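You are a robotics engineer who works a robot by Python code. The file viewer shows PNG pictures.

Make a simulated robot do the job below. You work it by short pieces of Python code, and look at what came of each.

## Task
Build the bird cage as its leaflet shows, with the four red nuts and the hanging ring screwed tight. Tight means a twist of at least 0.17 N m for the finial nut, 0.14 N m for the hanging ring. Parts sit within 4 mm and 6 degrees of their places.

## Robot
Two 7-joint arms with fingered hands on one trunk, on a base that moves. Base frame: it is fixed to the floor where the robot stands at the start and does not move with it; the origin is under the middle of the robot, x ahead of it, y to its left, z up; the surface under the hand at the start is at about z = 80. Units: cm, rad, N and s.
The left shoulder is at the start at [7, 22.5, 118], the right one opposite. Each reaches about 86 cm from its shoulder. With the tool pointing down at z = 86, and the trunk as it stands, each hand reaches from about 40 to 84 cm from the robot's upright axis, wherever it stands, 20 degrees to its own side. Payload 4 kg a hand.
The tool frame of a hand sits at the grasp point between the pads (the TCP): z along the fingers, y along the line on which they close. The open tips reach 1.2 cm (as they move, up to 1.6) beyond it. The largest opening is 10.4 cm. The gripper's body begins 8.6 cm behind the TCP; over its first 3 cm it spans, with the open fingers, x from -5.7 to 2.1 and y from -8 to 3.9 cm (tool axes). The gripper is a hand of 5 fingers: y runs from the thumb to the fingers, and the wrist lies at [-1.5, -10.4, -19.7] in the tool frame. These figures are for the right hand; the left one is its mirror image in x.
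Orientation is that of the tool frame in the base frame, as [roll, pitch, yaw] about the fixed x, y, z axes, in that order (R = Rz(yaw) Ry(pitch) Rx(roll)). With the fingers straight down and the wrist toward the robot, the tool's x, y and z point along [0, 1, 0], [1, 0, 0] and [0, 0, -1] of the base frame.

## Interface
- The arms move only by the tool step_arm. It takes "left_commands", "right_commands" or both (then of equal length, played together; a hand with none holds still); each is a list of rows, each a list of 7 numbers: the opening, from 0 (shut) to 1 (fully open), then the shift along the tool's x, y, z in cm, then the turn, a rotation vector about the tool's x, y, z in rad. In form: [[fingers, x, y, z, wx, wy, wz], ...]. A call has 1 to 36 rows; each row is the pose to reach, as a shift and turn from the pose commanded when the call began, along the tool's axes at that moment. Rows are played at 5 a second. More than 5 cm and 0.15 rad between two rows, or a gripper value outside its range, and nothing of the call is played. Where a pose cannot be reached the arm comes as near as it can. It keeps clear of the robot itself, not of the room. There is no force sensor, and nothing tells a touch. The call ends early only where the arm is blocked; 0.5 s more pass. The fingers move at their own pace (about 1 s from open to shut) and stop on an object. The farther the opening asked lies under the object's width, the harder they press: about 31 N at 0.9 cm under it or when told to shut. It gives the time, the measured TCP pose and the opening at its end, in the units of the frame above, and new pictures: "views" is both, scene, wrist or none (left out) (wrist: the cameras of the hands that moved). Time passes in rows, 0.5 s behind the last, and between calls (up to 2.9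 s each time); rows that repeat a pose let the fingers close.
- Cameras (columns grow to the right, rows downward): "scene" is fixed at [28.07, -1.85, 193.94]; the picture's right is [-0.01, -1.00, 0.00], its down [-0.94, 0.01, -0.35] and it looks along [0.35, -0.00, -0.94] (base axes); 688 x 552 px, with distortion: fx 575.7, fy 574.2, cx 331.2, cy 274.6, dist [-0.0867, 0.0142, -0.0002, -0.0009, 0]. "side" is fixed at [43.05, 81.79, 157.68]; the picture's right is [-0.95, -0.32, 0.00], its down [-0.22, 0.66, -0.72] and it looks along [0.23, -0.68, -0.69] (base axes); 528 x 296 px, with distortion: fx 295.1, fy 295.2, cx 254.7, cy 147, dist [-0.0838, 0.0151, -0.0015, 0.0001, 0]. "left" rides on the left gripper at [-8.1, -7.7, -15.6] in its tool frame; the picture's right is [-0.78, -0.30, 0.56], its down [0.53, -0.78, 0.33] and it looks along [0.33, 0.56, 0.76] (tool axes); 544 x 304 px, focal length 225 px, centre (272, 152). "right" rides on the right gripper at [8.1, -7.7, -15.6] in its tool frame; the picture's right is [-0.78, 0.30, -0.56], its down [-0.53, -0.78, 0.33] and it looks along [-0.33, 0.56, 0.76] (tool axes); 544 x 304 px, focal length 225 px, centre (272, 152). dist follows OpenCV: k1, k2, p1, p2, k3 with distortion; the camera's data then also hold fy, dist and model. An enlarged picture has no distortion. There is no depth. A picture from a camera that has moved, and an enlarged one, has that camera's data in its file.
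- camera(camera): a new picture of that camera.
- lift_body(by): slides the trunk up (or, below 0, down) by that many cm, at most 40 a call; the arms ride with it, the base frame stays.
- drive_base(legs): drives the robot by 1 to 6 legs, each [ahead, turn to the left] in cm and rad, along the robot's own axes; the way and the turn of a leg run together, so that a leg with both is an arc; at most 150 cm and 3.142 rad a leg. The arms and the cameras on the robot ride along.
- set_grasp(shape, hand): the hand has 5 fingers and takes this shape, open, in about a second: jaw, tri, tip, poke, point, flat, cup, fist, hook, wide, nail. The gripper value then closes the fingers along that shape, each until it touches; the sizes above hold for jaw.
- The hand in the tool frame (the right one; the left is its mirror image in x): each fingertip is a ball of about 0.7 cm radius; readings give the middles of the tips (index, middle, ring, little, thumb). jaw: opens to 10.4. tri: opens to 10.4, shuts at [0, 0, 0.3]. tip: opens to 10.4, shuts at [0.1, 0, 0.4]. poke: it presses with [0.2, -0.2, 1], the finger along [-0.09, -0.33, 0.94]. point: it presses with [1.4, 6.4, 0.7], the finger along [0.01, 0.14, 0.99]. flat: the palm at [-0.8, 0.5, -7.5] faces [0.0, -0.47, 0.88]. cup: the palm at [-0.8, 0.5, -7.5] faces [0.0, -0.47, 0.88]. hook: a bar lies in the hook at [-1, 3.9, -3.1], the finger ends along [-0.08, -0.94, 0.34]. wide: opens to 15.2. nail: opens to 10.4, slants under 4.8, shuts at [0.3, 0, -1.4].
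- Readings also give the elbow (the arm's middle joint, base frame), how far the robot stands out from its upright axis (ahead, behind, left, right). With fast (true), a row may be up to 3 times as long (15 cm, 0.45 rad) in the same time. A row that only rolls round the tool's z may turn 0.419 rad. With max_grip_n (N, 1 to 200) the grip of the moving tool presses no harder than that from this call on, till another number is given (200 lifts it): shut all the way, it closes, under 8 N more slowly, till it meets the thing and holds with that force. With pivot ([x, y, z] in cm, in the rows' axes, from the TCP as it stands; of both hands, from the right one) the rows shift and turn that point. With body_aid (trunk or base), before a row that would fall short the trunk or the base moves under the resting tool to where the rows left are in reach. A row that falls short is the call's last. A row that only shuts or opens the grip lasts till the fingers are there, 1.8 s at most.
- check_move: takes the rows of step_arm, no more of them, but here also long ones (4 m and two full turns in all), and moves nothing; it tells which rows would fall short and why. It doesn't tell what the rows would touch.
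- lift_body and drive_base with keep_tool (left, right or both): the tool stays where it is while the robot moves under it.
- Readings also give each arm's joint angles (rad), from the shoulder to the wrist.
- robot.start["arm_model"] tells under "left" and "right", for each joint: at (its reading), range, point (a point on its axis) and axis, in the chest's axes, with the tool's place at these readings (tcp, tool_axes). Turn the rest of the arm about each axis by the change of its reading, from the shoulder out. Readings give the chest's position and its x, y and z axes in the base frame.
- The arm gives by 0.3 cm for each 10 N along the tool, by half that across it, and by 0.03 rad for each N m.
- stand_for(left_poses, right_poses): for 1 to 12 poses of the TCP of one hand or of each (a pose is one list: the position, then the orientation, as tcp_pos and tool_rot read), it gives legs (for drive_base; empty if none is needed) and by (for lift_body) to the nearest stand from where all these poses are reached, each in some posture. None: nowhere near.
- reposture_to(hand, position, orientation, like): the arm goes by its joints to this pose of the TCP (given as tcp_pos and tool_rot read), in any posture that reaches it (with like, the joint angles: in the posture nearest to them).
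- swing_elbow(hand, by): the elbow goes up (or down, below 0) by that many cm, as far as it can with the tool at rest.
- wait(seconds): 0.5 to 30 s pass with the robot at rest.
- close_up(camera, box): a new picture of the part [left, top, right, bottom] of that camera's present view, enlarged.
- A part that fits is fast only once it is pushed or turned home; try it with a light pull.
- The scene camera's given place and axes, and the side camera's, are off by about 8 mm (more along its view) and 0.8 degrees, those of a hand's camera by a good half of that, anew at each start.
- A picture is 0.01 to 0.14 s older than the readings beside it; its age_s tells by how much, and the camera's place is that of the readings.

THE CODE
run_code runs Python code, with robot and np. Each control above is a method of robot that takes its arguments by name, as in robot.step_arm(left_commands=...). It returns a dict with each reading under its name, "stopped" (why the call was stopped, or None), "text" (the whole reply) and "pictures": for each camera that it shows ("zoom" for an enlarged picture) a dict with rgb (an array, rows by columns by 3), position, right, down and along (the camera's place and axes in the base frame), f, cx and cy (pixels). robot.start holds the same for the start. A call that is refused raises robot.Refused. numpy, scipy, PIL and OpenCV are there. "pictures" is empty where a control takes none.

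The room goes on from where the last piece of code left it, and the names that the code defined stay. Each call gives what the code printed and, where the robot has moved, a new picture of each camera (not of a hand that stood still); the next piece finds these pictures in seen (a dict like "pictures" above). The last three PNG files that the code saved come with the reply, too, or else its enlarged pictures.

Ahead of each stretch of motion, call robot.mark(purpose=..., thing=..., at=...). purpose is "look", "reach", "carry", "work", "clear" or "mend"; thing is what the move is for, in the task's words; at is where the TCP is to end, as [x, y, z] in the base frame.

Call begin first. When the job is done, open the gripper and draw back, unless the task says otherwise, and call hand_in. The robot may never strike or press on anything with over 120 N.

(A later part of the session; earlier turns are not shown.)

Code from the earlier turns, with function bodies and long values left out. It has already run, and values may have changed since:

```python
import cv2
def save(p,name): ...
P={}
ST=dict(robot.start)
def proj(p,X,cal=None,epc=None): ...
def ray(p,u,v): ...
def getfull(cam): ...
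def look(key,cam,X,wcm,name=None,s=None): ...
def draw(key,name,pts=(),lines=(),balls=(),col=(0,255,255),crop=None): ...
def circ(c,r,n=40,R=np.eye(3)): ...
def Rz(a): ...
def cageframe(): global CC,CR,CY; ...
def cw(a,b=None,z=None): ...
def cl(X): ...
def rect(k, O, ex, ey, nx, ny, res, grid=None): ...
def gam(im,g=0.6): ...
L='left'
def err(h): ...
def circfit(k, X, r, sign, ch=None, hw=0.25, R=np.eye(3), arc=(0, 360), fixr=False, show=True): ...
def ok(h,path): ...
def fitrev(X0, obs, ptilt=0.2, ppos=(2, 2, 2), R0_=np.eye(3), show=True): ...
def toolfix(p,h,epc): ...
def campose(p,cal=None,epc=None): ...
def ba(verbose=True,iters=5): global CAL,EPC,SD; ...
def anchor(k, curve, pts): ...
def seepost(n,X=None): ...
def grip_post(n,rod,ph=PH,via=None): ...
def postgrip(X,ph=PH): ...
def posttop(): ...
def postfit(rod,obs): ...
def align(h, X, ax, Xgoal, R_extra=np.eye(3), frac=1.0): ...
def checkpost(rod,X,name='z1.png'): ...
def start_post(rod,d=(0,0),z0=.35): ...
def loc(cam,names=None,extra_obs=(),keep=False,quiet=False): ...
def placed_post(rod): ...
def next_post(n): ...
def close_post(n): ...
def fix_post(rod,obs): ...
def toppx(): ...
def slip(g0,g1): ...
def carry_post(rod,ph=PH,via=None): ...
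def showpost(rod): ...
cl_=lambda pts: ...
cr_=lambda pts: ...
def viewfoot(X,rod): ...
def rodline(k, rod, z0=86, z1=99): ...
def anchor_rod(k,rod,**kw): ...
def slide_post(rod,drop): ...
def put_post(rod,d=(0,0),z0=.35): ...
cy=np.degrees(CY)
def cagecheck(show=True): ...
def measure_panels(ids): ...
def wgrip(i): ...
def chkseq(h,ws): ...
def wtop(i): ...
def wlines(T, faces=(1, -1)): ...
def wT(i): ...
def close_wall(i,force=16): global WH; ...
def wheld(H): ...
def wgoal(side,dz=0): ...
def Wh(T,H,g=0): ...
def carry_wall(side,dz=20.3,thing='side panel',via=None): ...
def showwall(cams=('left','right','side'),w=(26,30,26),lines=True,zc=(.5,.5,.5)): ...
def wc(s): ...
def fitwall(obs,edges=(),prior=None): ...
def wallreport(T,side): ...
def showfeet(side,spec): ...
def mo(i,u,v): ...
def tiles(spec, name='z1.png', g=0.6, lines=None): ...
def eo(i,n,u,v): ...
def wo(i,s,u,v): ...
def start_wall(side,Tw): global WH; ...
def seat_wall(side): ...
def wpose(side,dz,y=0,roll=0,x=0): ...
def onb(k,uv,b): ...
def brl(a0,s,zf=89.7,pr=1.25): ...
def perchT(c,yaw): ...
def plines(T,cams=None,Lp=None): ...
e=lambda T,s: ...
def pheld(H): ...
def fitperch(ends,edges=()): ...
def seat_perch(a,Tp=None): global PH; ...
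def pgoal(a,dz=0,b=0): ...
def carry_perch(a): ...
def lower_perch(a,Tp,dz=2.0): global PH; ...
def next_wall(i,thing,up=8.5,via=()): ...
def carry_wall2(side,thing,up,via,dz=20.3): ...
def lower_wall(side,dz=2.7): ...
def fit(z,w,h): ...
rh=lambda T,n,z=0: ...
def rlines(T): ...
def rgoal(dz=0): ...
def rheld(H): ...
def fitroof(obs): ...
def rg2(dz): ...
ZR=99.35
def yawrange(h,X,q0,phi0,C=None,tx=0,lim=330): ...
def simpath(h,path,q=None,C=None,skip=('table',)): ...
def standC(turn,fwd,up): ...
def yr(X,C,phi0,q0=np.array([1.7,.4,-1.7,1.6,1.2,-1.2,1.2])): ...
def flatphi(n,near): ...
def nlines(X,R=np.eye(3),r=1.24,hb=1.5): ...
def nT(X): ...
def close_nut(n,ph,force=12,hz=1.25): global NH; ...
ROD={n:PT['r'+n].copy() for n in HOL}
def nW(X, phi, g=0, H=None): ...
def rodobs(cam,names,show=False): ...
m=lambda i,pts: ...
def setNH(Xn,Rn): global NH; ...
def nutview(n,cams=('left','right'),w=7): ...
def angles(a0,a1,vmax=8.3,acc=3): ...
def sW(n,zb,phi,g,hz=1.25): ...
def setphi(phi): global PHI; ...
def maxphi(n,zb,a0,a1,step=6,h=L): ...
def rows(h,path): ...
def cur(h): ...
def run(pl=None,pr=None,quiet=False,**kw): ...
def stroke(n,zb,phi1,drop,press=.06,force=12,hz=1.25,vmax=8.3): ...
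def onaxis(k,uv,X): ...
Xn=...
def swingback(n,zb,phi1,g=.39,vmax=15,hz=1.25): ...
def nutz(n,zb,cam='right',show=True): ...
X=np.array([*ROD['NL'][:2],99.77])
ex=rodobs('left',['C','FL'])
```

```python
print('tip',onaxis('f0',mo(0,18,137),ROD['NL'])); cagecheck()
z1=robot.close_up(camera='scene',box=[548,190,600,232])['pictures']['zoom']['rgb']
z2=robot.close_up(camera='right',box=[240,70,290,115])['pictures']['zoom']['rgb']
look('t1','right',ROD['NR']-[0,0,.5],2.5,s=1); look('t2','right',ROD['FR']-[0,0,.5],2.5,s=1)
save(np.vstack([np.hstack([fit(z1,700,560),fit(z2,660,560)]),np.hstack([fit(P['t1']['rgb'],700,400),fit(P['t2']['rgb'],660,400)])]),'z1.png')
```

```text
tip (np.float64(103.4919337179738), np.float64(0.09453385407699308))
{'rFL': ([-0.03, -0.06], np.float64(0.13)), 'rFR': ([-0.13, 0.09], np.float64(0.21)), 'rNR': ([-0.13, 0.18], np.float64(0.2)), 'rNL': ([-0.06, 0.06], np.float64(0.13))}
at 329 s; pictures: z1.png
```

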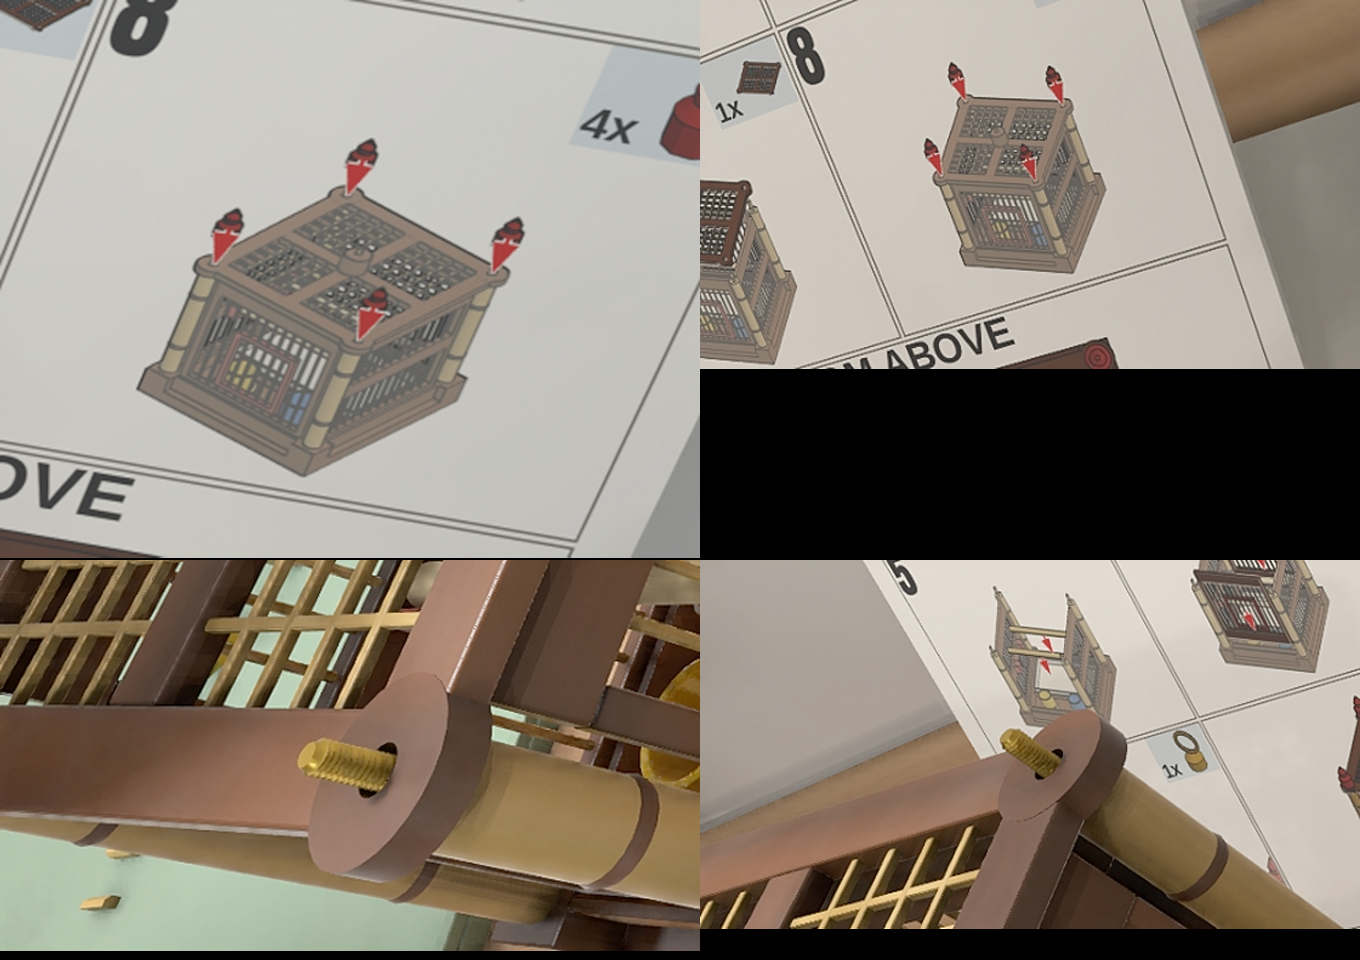

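```python
ROD0={n:ROD[n].copy() for n in ROD}; CC0=np.array(CC).copy(); cy0=cy
look('c1','scene',cw(0,0,ZR),30,s=1); im=rect('c1',cw(12,12,ZR),cw(0,-1,0)-cw(0,0,0),cw(-1,0,0)-cw(0,0,0),960,960,.025); save(gam(im.astype(np.uint8),.6),'z1.png')
```

```text
at 329 s; pictures: z1.png
```

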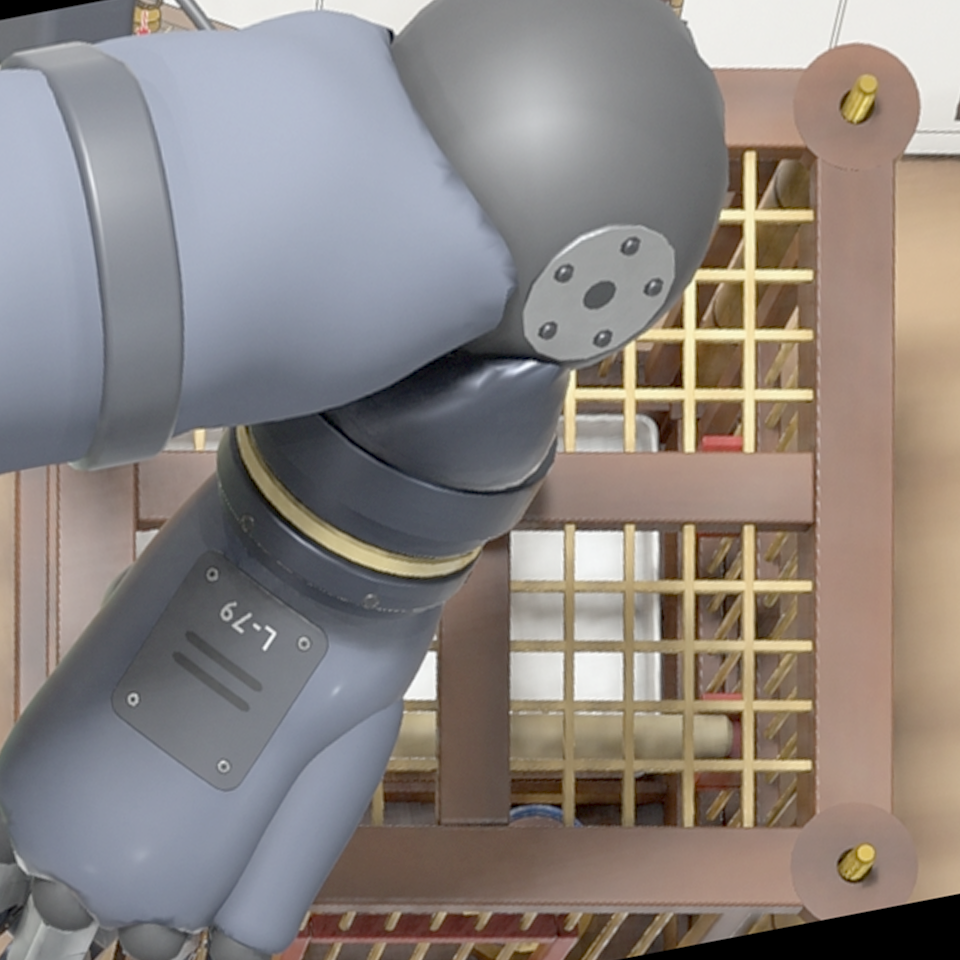

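```python
from scipy.optimize import minimize
from scipy.ndimage import map_coordinates
BARS=np.array([s*(2.39+1.5*k) for s in(1,-1) for k in range(4)]); TT=np.r_[np.arange(1.2,8.2,.1),-np.arange(1.2,8.2,.1)]
LAT=np.array([(a,t) for a in BARS for t in TT]+[(t,b) for b in BARS for t in TT])
def lattice(zl=None):
    zl=ZL if zl is None else zl
    look('c1','scene',cw(0,0,ZR),36,s=1); im=P['c1']['rgb'].astype('f4'); im=gam(P['c1']['rgb'],.6).astype('f4')
    Y=np.clip((im[...,0]+im[...,1])/2-im[...,2]-25,0,45)*(im[...,1]>140); Y=cv2.GaussianBlur(Y,(0,0),1.6)
    def f(x):
        R=Rz(np.radians(cy+x[2]))[:2,:2]; Pw=np.c_[LAT@R.T+CC[:2]+x[:2],np.full(len(LAT),zl)]; uv=proj('c1',Pw)-.5
        return -map_coordinates(Y,[uv[:,1],uv[:,0]],order=1).mean()
    best=min(([dx,dy,dw] for dx in(-.45,-.15,.15,.45) for dy in(-.45,-.15,.15,.45) for dw in(-2,0,2)),key=lambda x:f(np.array(x)))
    s=minimize(f,best,method='Nelder-Mead',options=dict(xatol=1e-3,fatol=1e-4,initial_simplex=np.array(best)+np.array([[0,0,0],[.1,0,0],[0,.1,0],[0,0,.5]])))
    return s.x,-s.fun
ZL=ZR-.3
print(lattice())
tipsd={}
for n in('FR','NR'):
    look('cc','scene',ROD[n],5,s=1); X_,r_,uv=circfit('cc',ROD[n]+[-.12,.13,0],.21,-1,hw=.15,show=False); tipsd[n]=X_-ROD0[n]; print(n,tipsd[n].round(3),r_)
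```

```text
(array([-0.115,  0.113, -0.141]), np.float64(6.850347518920898))
FR [-0.128  0.09   0.   ] 0.20505834915855103
NR [-0.125  0.177  0.   ] 0.19955874793011966
at 329 s; pictures: 2409_zoom.png, 2410_zoom.png, 2411_zoom.png
```

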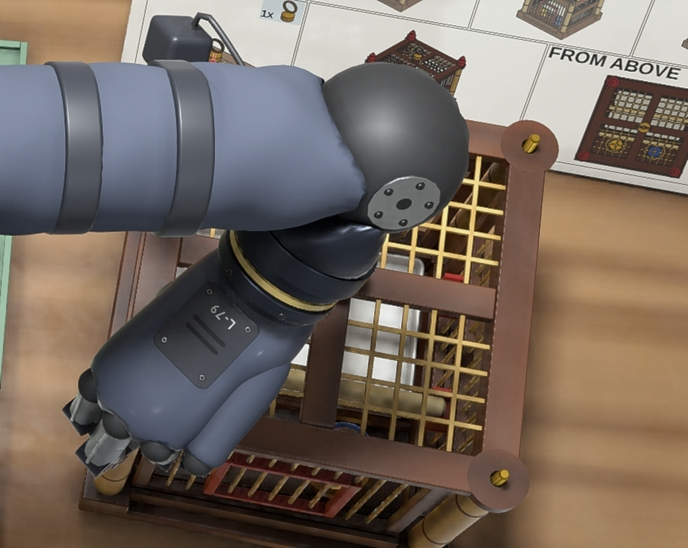

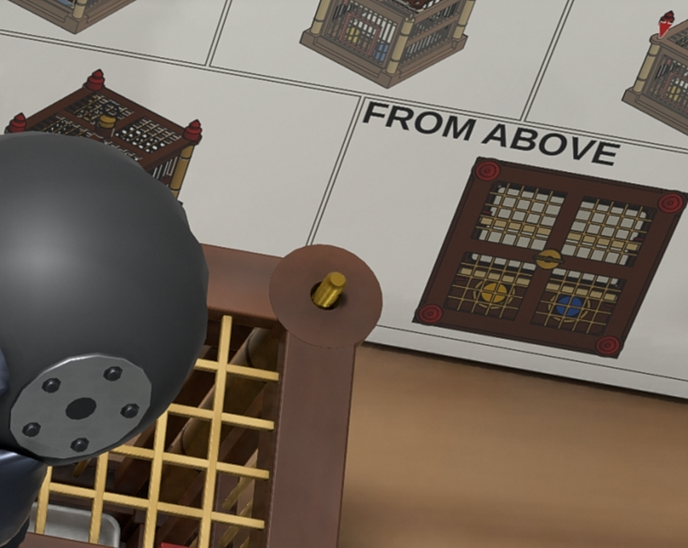

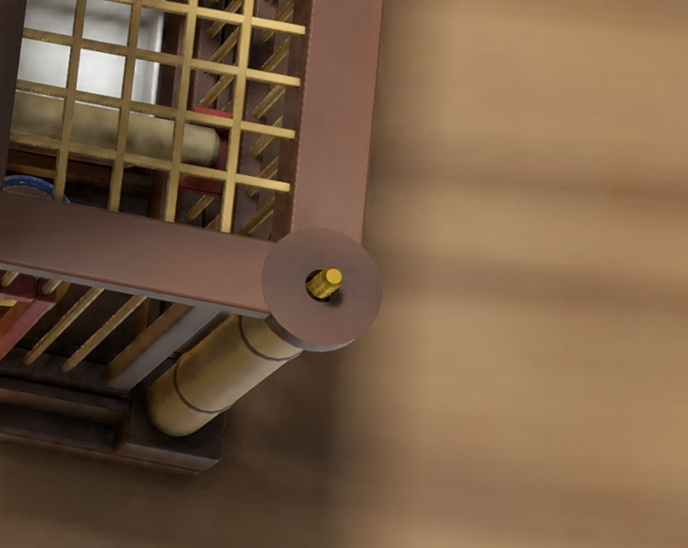

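```python
RODL={n:cl(ROD0[n]) for n in ROD0}; LBIAS=np.array([.04,.03,-.1])
def cageupdate(quiet=False):
    global CC,cy,CR
    x,sc=lattice(); x=x+LBIAS
    if sc<2.5: print('lattice weak',sc); return
    CC=CC+[x[0],x[1],0]; cy=cy+x[2]; CR=Rz(np.radians(cy))
    for n in ROD: ROD[n]=cw(*RODL[n])
    if not quiet: print('cage step',x.round(2),'total',(CC-CC0)[:2].round(2),round(cy-cy0,2),'score %.1f'%sc)
cageupdate()
X=np.array([*ROD['NL'][:2],99.75]); loc('right',quiet=True)
tiles([('right',X+[0,0,3.0],3.5),('right',X+[0,0,.2],4.5),('left',X+[0,0,1.3],6),('left',X+[0,0,-.3],5)],lines=nlines(X)+[circ([*X[:2],ZR],1.6,40)],g=.5)
```

```text
cage step [-0.08  0.14 -0.24] total [-0.08  0.14] -0.24 score 6.8
at 329 s; pictures: z1.png
```

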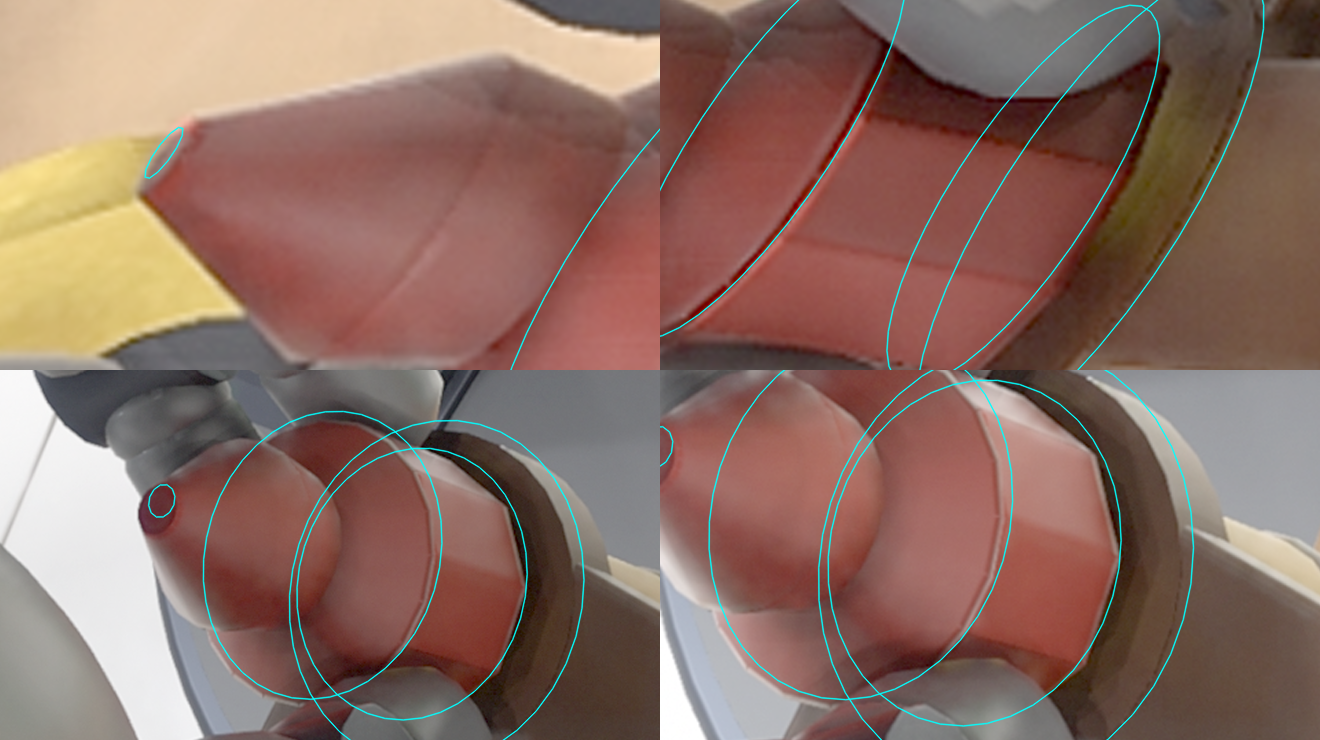

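```python
def tipz(n,zb,cam='right',H=3.72):
    loc(cam,quiet=True); X=np.array([*ROD[n][:2],zb+H]); look('tz',cam,X,2.5,s=1); im=P['tz']['rgb'].astype('f4')
    red=cv2.GaussianBlur((im[...,0]-im[...,1])/(im.sum(2)+20),(0,0),1.0); zs=np.arange(-.7,.7,.005); o,d=campose(P['tz'])[1],None
    side=np.cross(X-o,[0,0,1]); side/=np.linalg.norm(side); prof=[]
    for w in np.linspace(-.12,.12,7):
        uv=proj('tz',X+side*w+np.outer(zs,[0,0,1]))-.5; prof.append(map_coordinates(red,[uv[:,1],uv[:,0]],order=1))
    pr=np.max(prof,0); lo,hi=np.median(pr[-40:]),np.median(pr[:40]); i=np.where(pr>(lo+hi)/2)[0]
    if hi-lo<.05 or not len(i): return None
    dep=(o[2]-X[2])/np.hypot(*(o-X)[:2]); return round(zb+zs[i.max()]-.17*dep,3)
z0=tipz('NL',99.73); print('before',z0)
swingback('NL',99.72,60); cageupdate(); print('free',tipz('NL',99.73))
stroke('NL',99.72,-222,.08,press=.14); cageupdate(); print('after',tipz('NL',99.66)); nutz('NL',99.65)
```

```text
before 99.698
left t=335.9 tcp [ 53.19 -11.54 100.85  60.11   0.03   0.11] err [-0.05  0.03 -0.12  0.03  0.12  0.11] open 4.1 elbow [50.64, 7.53, 134.91] q [2.157, -0.009, -2.059, 1.759, 1.944, -1.674, 2.855] chest z 117.53
cage step [ 0.04  0.   -0.09] total [-0.04  0.15] -0.33 score 12.7
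free 99.693
left t=345.9 tcp [ 53.21 -11.62 100.8  138.16  -0.03   0.29] err [-0.09 -0.07  0.05 -0.19  0.22  0.16] open 1.6 elbow [56.31, 11.15, 123.13] q [1.745, 0.154, -1.726, 1.384, 2.234, -1.93, -2.3] chest z 117.59
[[-0.82, 1.35, 0.42], [0.92, 1.37, 0.38], [2.57, -0.38, -6.56], [3.71, -0.46, -7.15], [0.0, -1.84, 0.31]]
cage step [-0.03  0.    0.05] total [-0.07  0.15] -0.27 score 9.8
after 99.603
at 346 s; pictures: scene, left, side, z1.png
```

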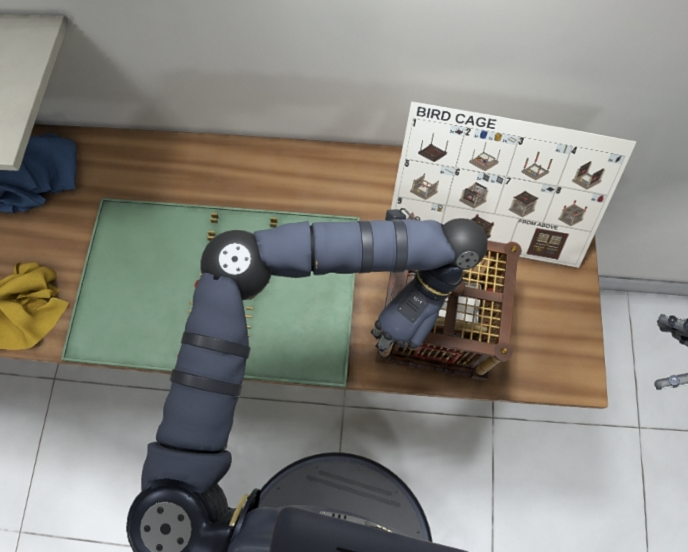

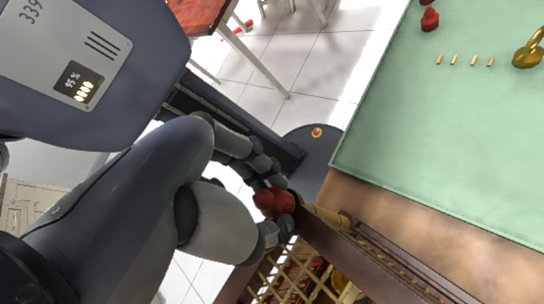

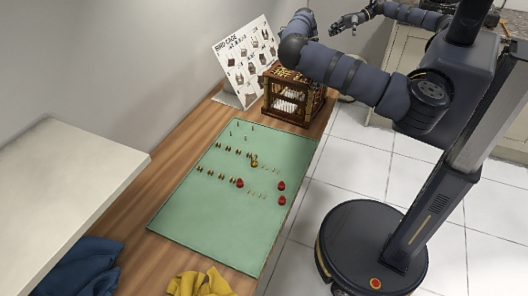

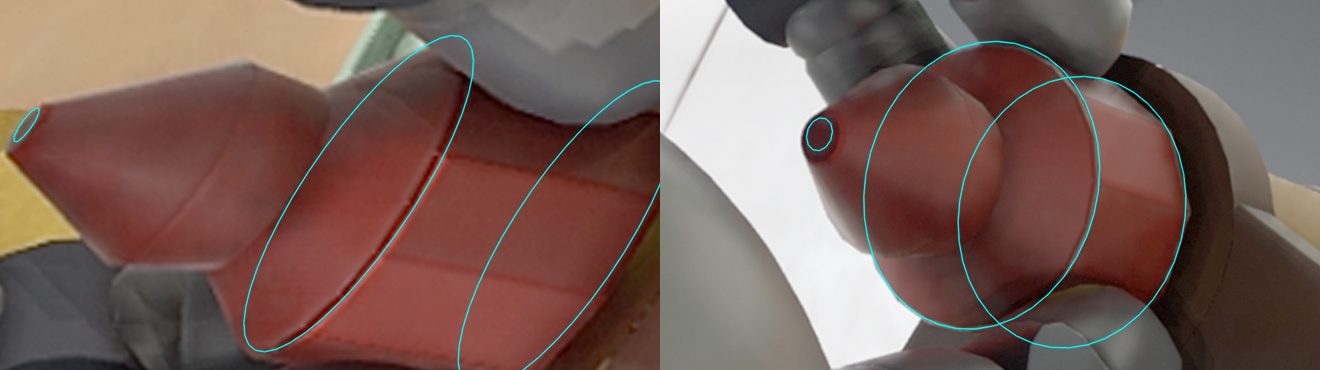

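```python
def cycle(n,zb,p0,p1,force=12,vmax=9.3,g=.39,hz=1.25,h=L):
    # open, roll back to p0, shut; then roll clockwise to p1. zb: nut's bottom at mid-stroke
    c=cur(h); o=sW(n,zb,c[3],g,hz); o2=c.copy(); o2[6]=g
    A=np.array([o2]+([o] if np.abs(o-o2)[[0,1,2,4,5]].max()>.005 else [])+[sW(n,zb,a,g,hz) for a in angles(c[3],p0,16,2.5)]+[sW(n,zb,p0,0,hz)])
    B=np.array([sW(n,zb,a,0,hz) for a in angles(p0,p1,vmax)])
    if not ok(h,A): return
    kw=(lambda p:dict(pl=p)) if h==L else (lambda p:dict(pr=p))
    run(**kw(A),max_grip_n=force,quiet=True)
    if not ok(h,B): return
    run(**kw(B),max_grip_n=force); print(ST[h+'_fingertips']); return True
print(len(angles(66,-234,9.3)))
for zb in(99.58,99.50):
    if not cycle('NL',zb,66,-234): break
    cageupdate(); print('tipz',tipz('NL',zb))
nutz('NL',99.48)
```

```text
35
left t=361.2 tcp [ 53.13 -11.52 100.72 126.02  -0.15   0.17] err [-0.13  0.04 -0.11  0.02  0.23  0.02] open 1.8 elbow [55.86, 10.06, 124.33] q [1.794, 0.112, -1.787, 1.401, 2.206, -1.955, -2.489] chest z 117.56
[[-0.88, 1.35, 0.41], [0.89, 1.38, 0.31], [2.54, -0.48, -6.5], [3.7, -0.59, -7.03], [-0.01, -1.78, 0.19]]
cage step [-0.    0.11 -0.57] total [-0.07  0.26] -0.84 score 5.4
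tipz 99.522
left t=376.8 tcp [ 53.17 -11.39 100.77 125.9   -0.15   0.29] err [-0.2  -0.01  0.02 -0.05  0.32 -0.1 ] open 1.49 elbow [56.0, 10.29, 124.29] q [1.792, 0.119, -1.778, 1.407, 2.201, -1.958, -2.491] chest z 117.38
[[-0.9, 1.22, 0.42], [0.88, 1.41, 0.45], [2.47, -0.46, -6.6], [3.67, -0.59, -7.1], [-0.1, -1.81, 0.28]]
cage step [-0.02  0.02  0.  ] total [-0.08  0.28] -0.84 score 5.9
tipz 99.437
at 377 s; pictures: scene, left, side, z1.png
```

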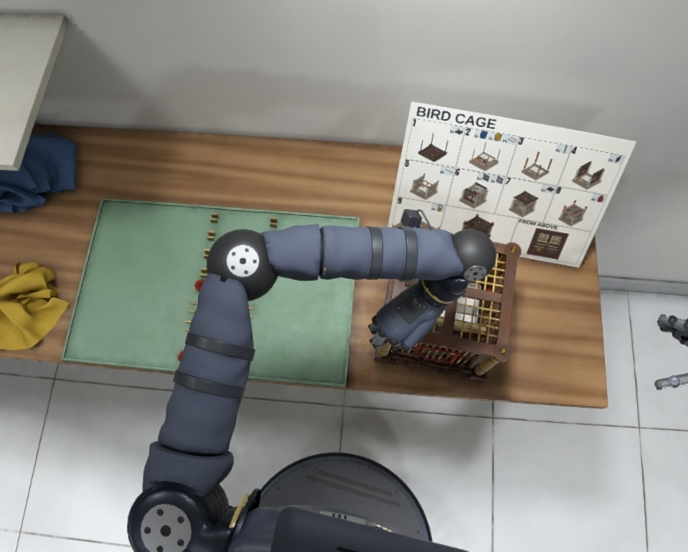

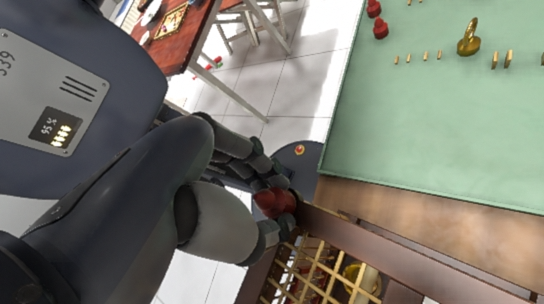

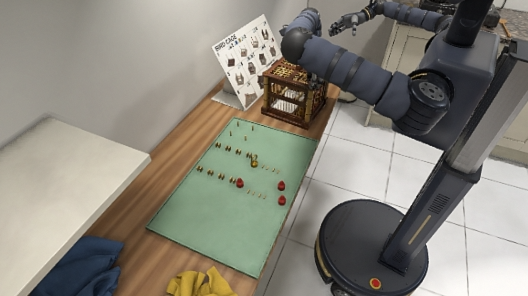

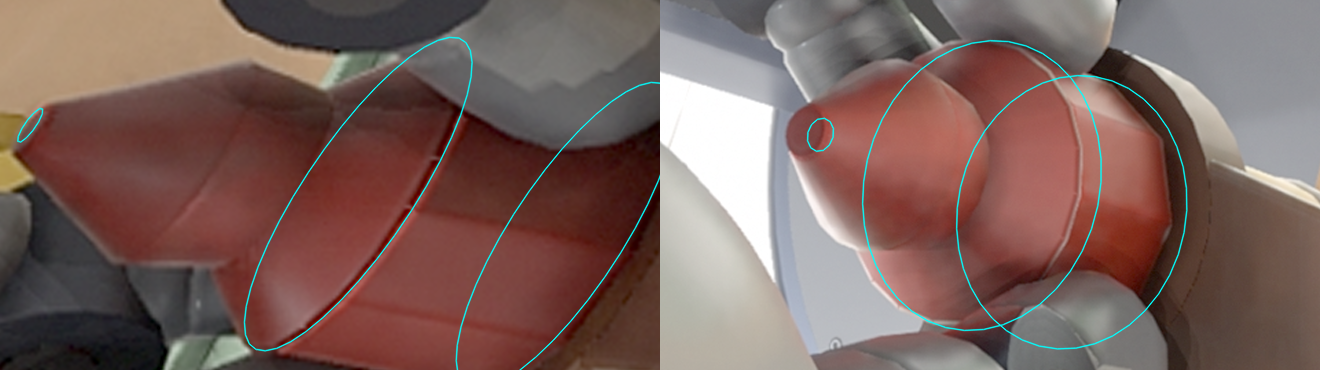

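```python
def tipcheck(names,cam='scene'):
    out={}
    for n in names:
        look('cc',cam,ROD[n],5,s=1); X_,r_,uv=circfit('cc',ROD[n],.21,-1,hw=.17,show=False)
        if abs(r_-.202)<.015: out[n]=X_
        print(n,(X_-ROD[n])[:2].round(2),round(r_,3),end='; ')
    print(); return out
tipcheck(['FR','NR','C','FL'])
X=np.array([*ROD['NL'][:2],99.47])
tiles([('right',X+[0,-.8,0],3.6),('right',X+[0,-.8,0],3.6)],lines=[],g=.4,name='z2.png')
tiles([('right',X+[0,-.8,0],3.6),('left',X+[0,0,0],4.5)],lines=nlines(X)+[circ([*X[:2],ZR],1.6,60),circ([*X[:2],ZR],1.26,60)],g=.4)
```

```text
FR [-0.   -0.01] 0.203; NR [-0.01 -0.01] 0.198; C [ 0.11 -0.02] 0.113; FL [0.03 0.07] 0.178;
at 377 s; pictures: z2.png, z1.png
```

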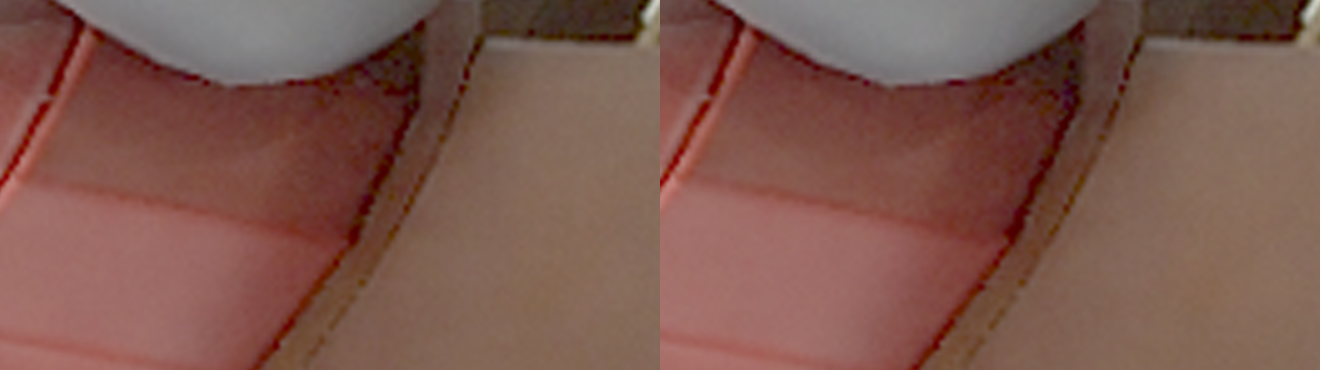

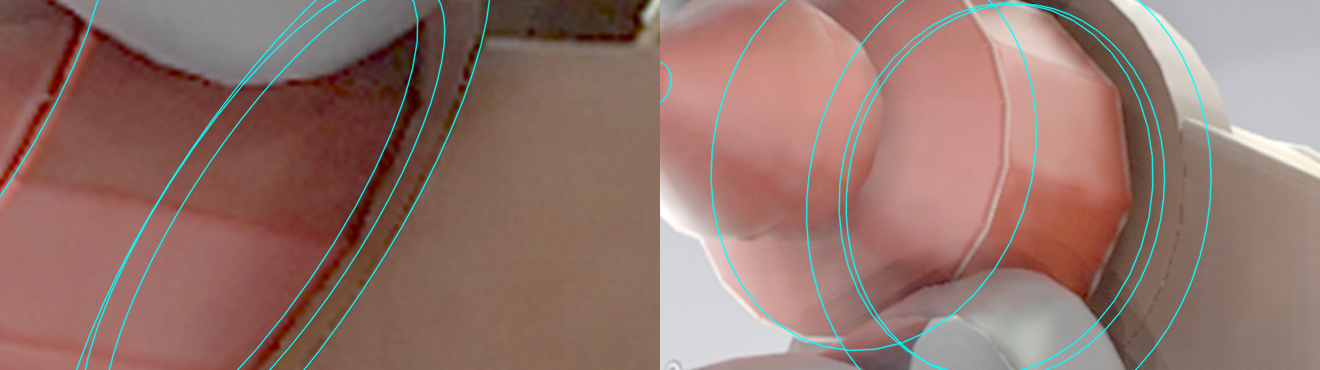

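```python
def facet(n,zb,cam='left',hb=1.5,r=1.24,h=L,save_as=None):
    # returns the world angle of the ridges (mod 36), its strength, and the fitted centre
    X=np.array([*ROD[n][:2],zb]); look('fa',cam,X+[0,0,.9],4.2,s=1); p=P['fa']; o=campose(p)[1]; a0=np.degrees(np.arctan2(*(o-X)[[1,0]]))
    Xc,r_,uv=circfit('fa',X+[0,0,hb],r,0,hw=.3,arc=(a0-75,a0+60),fixr=True,show=False); Xc=Xc-[0,0,hb]
    A=np.arange(a0-62,a0+62,.5); hs=np.linspace(.12*hb,.85*hb,24); Pw=Xc+np.stack([np.outer(np.ones(24),np.cos(np.radians(A)))*(r+.01),np.outer(np.ones(24),np.sin(np.radians(A)))*(r+.01),np.outer(hs,np.ones(len(A)))],-1)
    uv=(proj(p,Pw)-.5).astype('f4'); im=cv2.remap(p['rgb'],uv[...,0],uv[...,1],cv2.INTER_LINEAR).astype('f4')
    g=np.log(im.sum(2)+30); okm=((im[...,0]-im[...,2])/(im.sum(2)+20)>.07).astype('f4'); okm=cv2.erode(okm,np.ones((3,13),np.uint8))
    d=np.abs(np.gradient(cv2.GaussianBlur(g,(7,1),1.2),axis=1)); prof=np.minimum((d*okm).sum(0)/np.maximum(okm.sum(0),6),.03); w=okm.sum(0)>5
    z=((prof-prof[w].mean())*w*np.exp(10j*np.radians(A))).sum()/max((prof*w).sum(),1e-9); ang=np.degrees(np.angle(z))/10%36
    if save_as is not None:
        P['fa']['rgb']=gam(p['rgb'],.55); ln=[circ(Xc+[0,0,hb],r,40)]+[[Xc+[(r+.02)*np.cos(np.radians(a)),(r+.02)*np.sin(np.radians(a)),hh] for hh in(0,.3)] for a in ang+36*np.arange(10) if abs((a-a0+180)%360-180)<70]
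        save_as.append(draw('fa',None,lines=ln))
    return round(ang,1),round(abs(z),2),(Xc-X)[:2].round(2).tolist()
ims=[]; print(facet('NL',99.46,'left',save_as=ims),facet('NL',99.46,'right',save_as=ims),cur(L)[3]%36)
save(np.hstack(ims),'z1.png')
```

```text
(np.float64(7.6), np.float64(0.19), [-0.21, -0.03]) (np.float64(35.0), np.float64(0.26), [0.01, 0.07]) 18.0
at 377 s; pictures: z1.png
```

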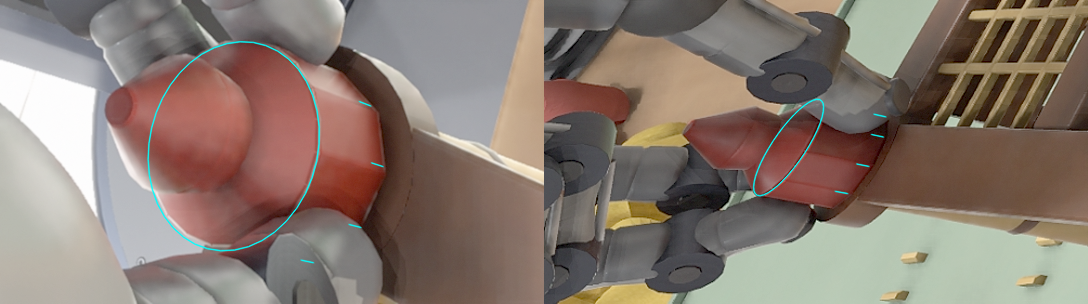

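```python
def regrip(n,zb,p0,force,g=.39,hz=1.25,h=L):
    c=cur(h); o=sW(n,zb,c[3],g,hz); o2=c.copy(); o2[6]=g
    A=np.array([o2]+([o] if np.abs(o-o2)[[0,1,2,4,5]].max()>.005 else [])+[sW(n,zb,a,g,hz) for a in angles(c[3],p0,16,2.5)]+[sW(n,zb,p0,0,hz)])
    if ok(h,A): run(**({'pl':A} if h==L else {'pr':A}),max_grip_n=force,quiet=True); return True
def turn(n,zb,p1,vmax=9.3,hz=1.25,h=L,**kw):
    c=cur(h); B=np.array([np.r_[c[:3],a,c[4:]] for a in angles(c[3],p1,vmax,2)])
    if ok(h,B): run(**({'pl':B} if h==L else {'pr':B}),quiet=True,**kw); return True
def inhand(n,zb,ims=None,**kw):
    f=facet(n,zb,'left',save_as=ims,**kw); return (f[0]-cur(L)[3])%36,f
wrap=lambda d:(d+18)%36-18
ims=[]; regrip('NL',99.42,57,14); ph0,f=inhand('NL',99.44,ims); print('start',round(ph0,1),f,ST['left_fingertips'])
while cur(L)[3]>-190:
    turn('NL',99.42,cur(L)[3]-54); ph,f=inhand('NL',99.43,ims); print(round(cur(L)[3]),'slip',round(wrap(ph-ph0),1),f,err(L).round(2),[ST['left_fingertips'][i] for i in(0,1,4)])
    if abs(wrap(ph-ph0))>6: break
    ph0=ph
cageupdate(); print('tipz',tipz('NL',99.42))
while len(ims)%2: ims.append(0*ims[0])
save(np.vstack([np.hstack(ims[i:i+2]) for i in range(0,len(ims),2)]),'z1.png')
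```

```text
start 17.2 (np.float64(2.2), np.float64(0.23), [0.05, -0.0]) [[-0.81, 1.38, 0.4], [0.91, 1.33, 0.45], [2.51, -0.72, -5.72], [3.68, -0.86, -6.31], [0.02, -1.66, 0.34]]
3 slip 11.6 (np.float64(31.8), np.float64(0.28), [-0.01, -0.01]) [-0.09  0.02 -0.06  0.06 -0.15 -0.18] [[-1.04, 1.38, 0.41], [0.91, 1.13, 0.29], [-0.21, -1.62, 0.37]]
cage step [ 0.02  0.01 -0.06] total [-0.07  0.29] -0.9 score 23.8
tipz 99.417
at 387 s; pictures: scene, left, side, z1.png
```

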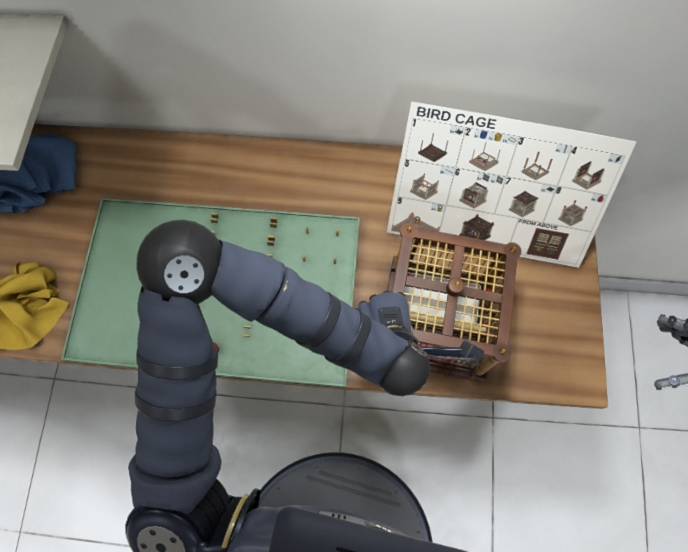

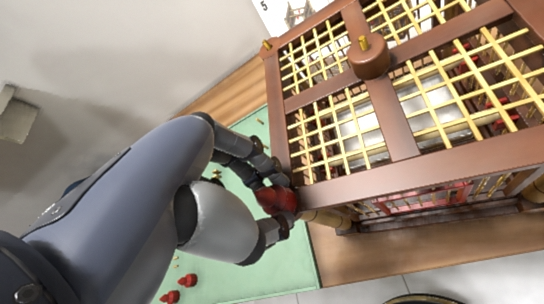

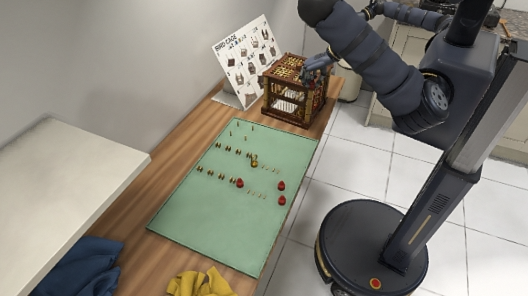

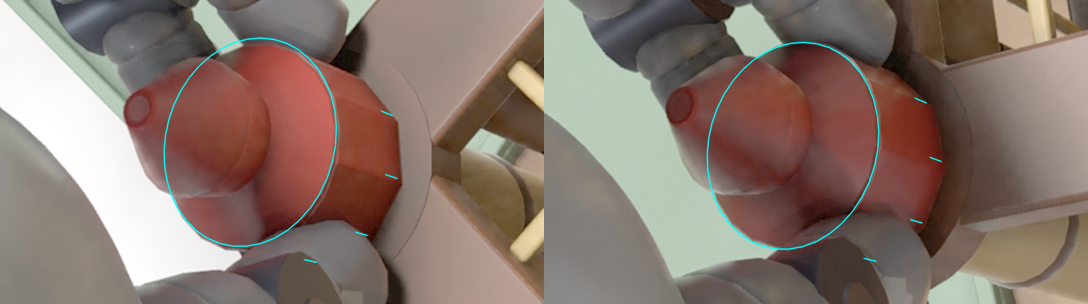

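```python
def handyaw():
    # the hand's true yaw error against the command, from the hand camera's localisation (deg)
    ex=rodobs('left',['C','FL','FR']); loc('left',extra_obs=ex); p=getfull('left'); R,t=campose(p)
    return R,t
ims=[]
for k in range(2):
    turn('NL',99.42,cur(L)[3]-18,vmax=6); ph,f=inhand('NL',99.43,ims); print(round(cur(L)[3]),f,err(L).round(2),[ST['left_fingertips'][i] for i in(0,1,4)])
cageupdate(); print('tipz',tipz('NL',99.42)); save(np.hstack(ims),'z1.png')
```

```text
-15 (np.float64(11.2), np.float64(0.29), [0.09, -0.16]) [-0.07  0.01 -0.05  0.17 -0.26  0.4 ] [[-0.83, 1.44, 0.37], [1.01, 1.27, 0.43], [-0.07, -1.6, 0.2]]
-33 (np.float64(27.8), np.float64(0.38), [0.14, -0.13]) [ 0.07  0.    0.14  0.16 -0.06  0.35] [[-0.83, 1.44, 0.37], [0.85, 1.15, 0.48], [0.05, -1.57, 0.24]]
cage step [-0.04 -0.02  0.07] total [-0.11  0.27] -0.82 score 23.4
tipz 99.402
at 390 s; pictures: scene, left, side, z1.png
```

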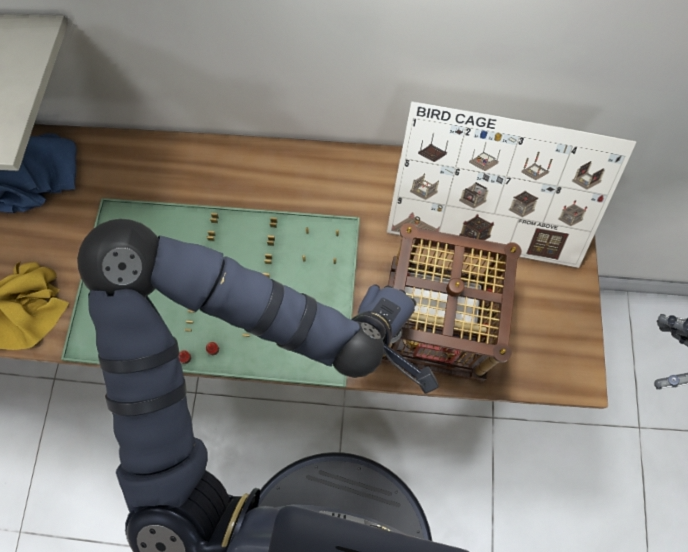

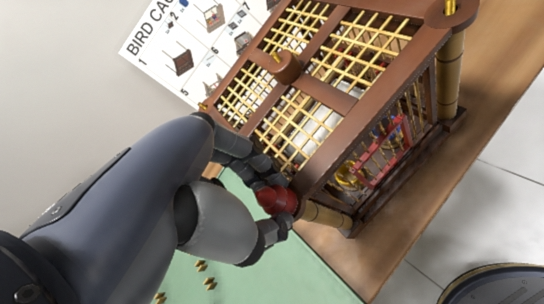

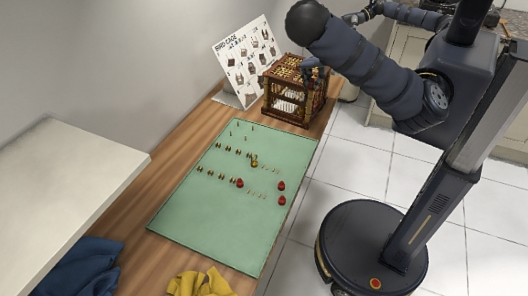

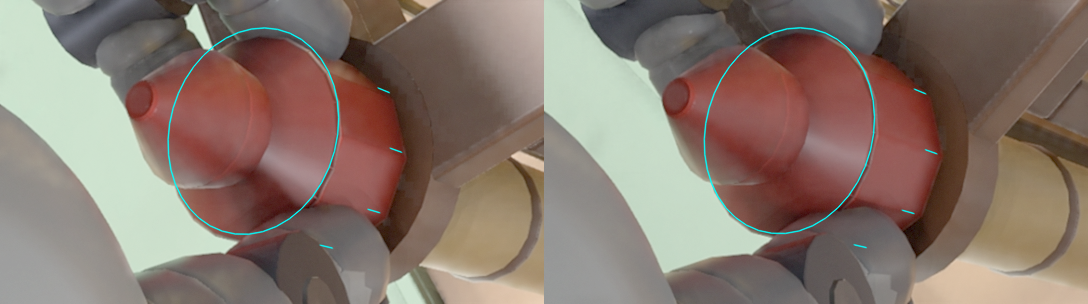

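```python
def steps(n,zb,pmin,step=54,thr=9,maxn=6,**kw):
    ims=[]; ph0,f=inhand(n,zb,**kw); hit=False
    for k in range(maxn):
        if cur(L)[3]-step<pmin: break
        turn(n,zb,cur(L)[3]-step); ph,f=inhand(n,zb,ims,**kw); print(round(cur(L)[3]),'slip',round(wrap(ph-ph0),1),f,'err',err(L).round(2),[ST['left_fingertips'][i] for i in(0,1,4)])
        if abs(wrap(ph-ph0))>thr: hit=True; break
        ph0=ph
    while len(ims)%2: ims.append(0*ims[0])
    if ims: save(np.vstack([np.hstack(ims[i:i+2]) for i in range(0,len(ims),2)]),'z1.png')
    return hit
steps('NL',99.41,-240,step=50); cageupdate(); print('tipz',tipz('NL',99.42))
```

```text
-83 slip 2.5 (np.float64(16.0), np.float64(0.17), [0.02, -0.03]) err [ 0.09 -0.13  0.11 -0.62  0.1   0.22] [[-0.97, 1.56, 0.54], [0.88, 0.28, 0.19], [0.45, -0.9, 0.12]]
-133 slip -13.4 (np.float64(24.6), np.float64(0.2), [0.25, -0.03]) err [-0.08 -0.22  0.12 -0.6   0.17  0.03] [[-0.78, 0.56, 0.24], [0.9, 0.41, 0.2], [-0.09, -0.01, -0.11]]
cage step [-0.2  -0.16 -0.67] total [-0.31  0.1 ] -1.49 score 13.0
tipz None
at 393 s; pictures: scene, left, side, z1.png
```

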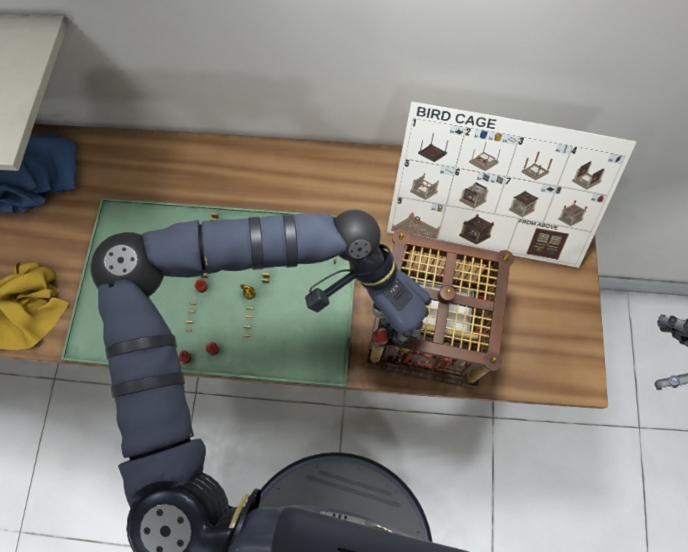

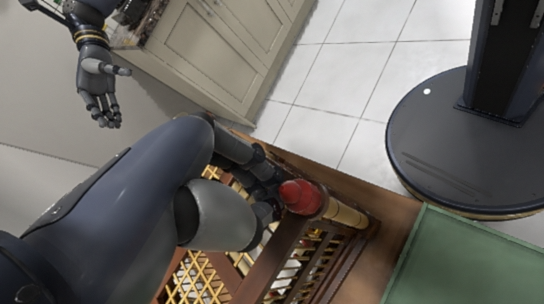

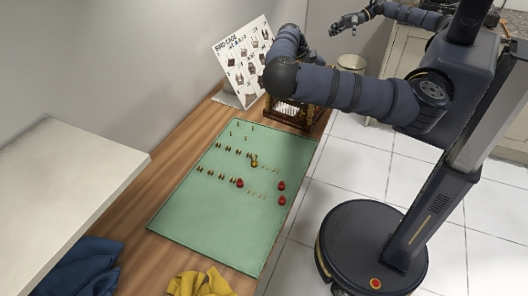

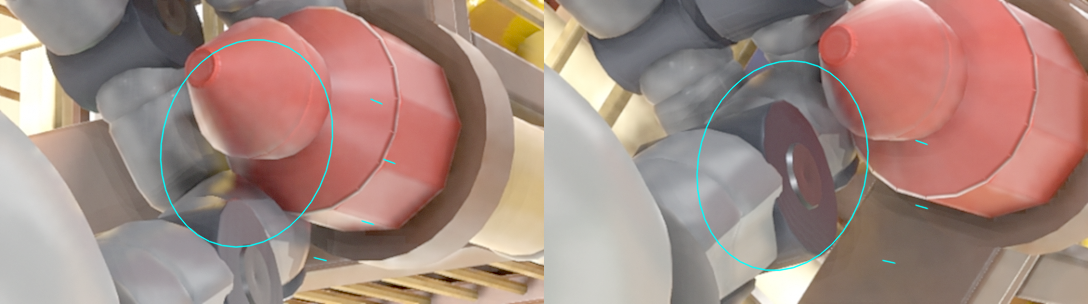

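```python
P['sc']=getfull('scene')
tiles([('scene',ROD['FR']+[0,2,0],10),('scene',ROD['NR']+[0,2,0],10),('scene',ROD['NL']+[0,2,0],10),('scene',ROD['C']+[0,2,0],10),('right',ROD['NL']+[0,2,1],10),('left',ROD['NL']+[0,2,0],12)])
```

```text
at 393 s; pictures: z1.png
```

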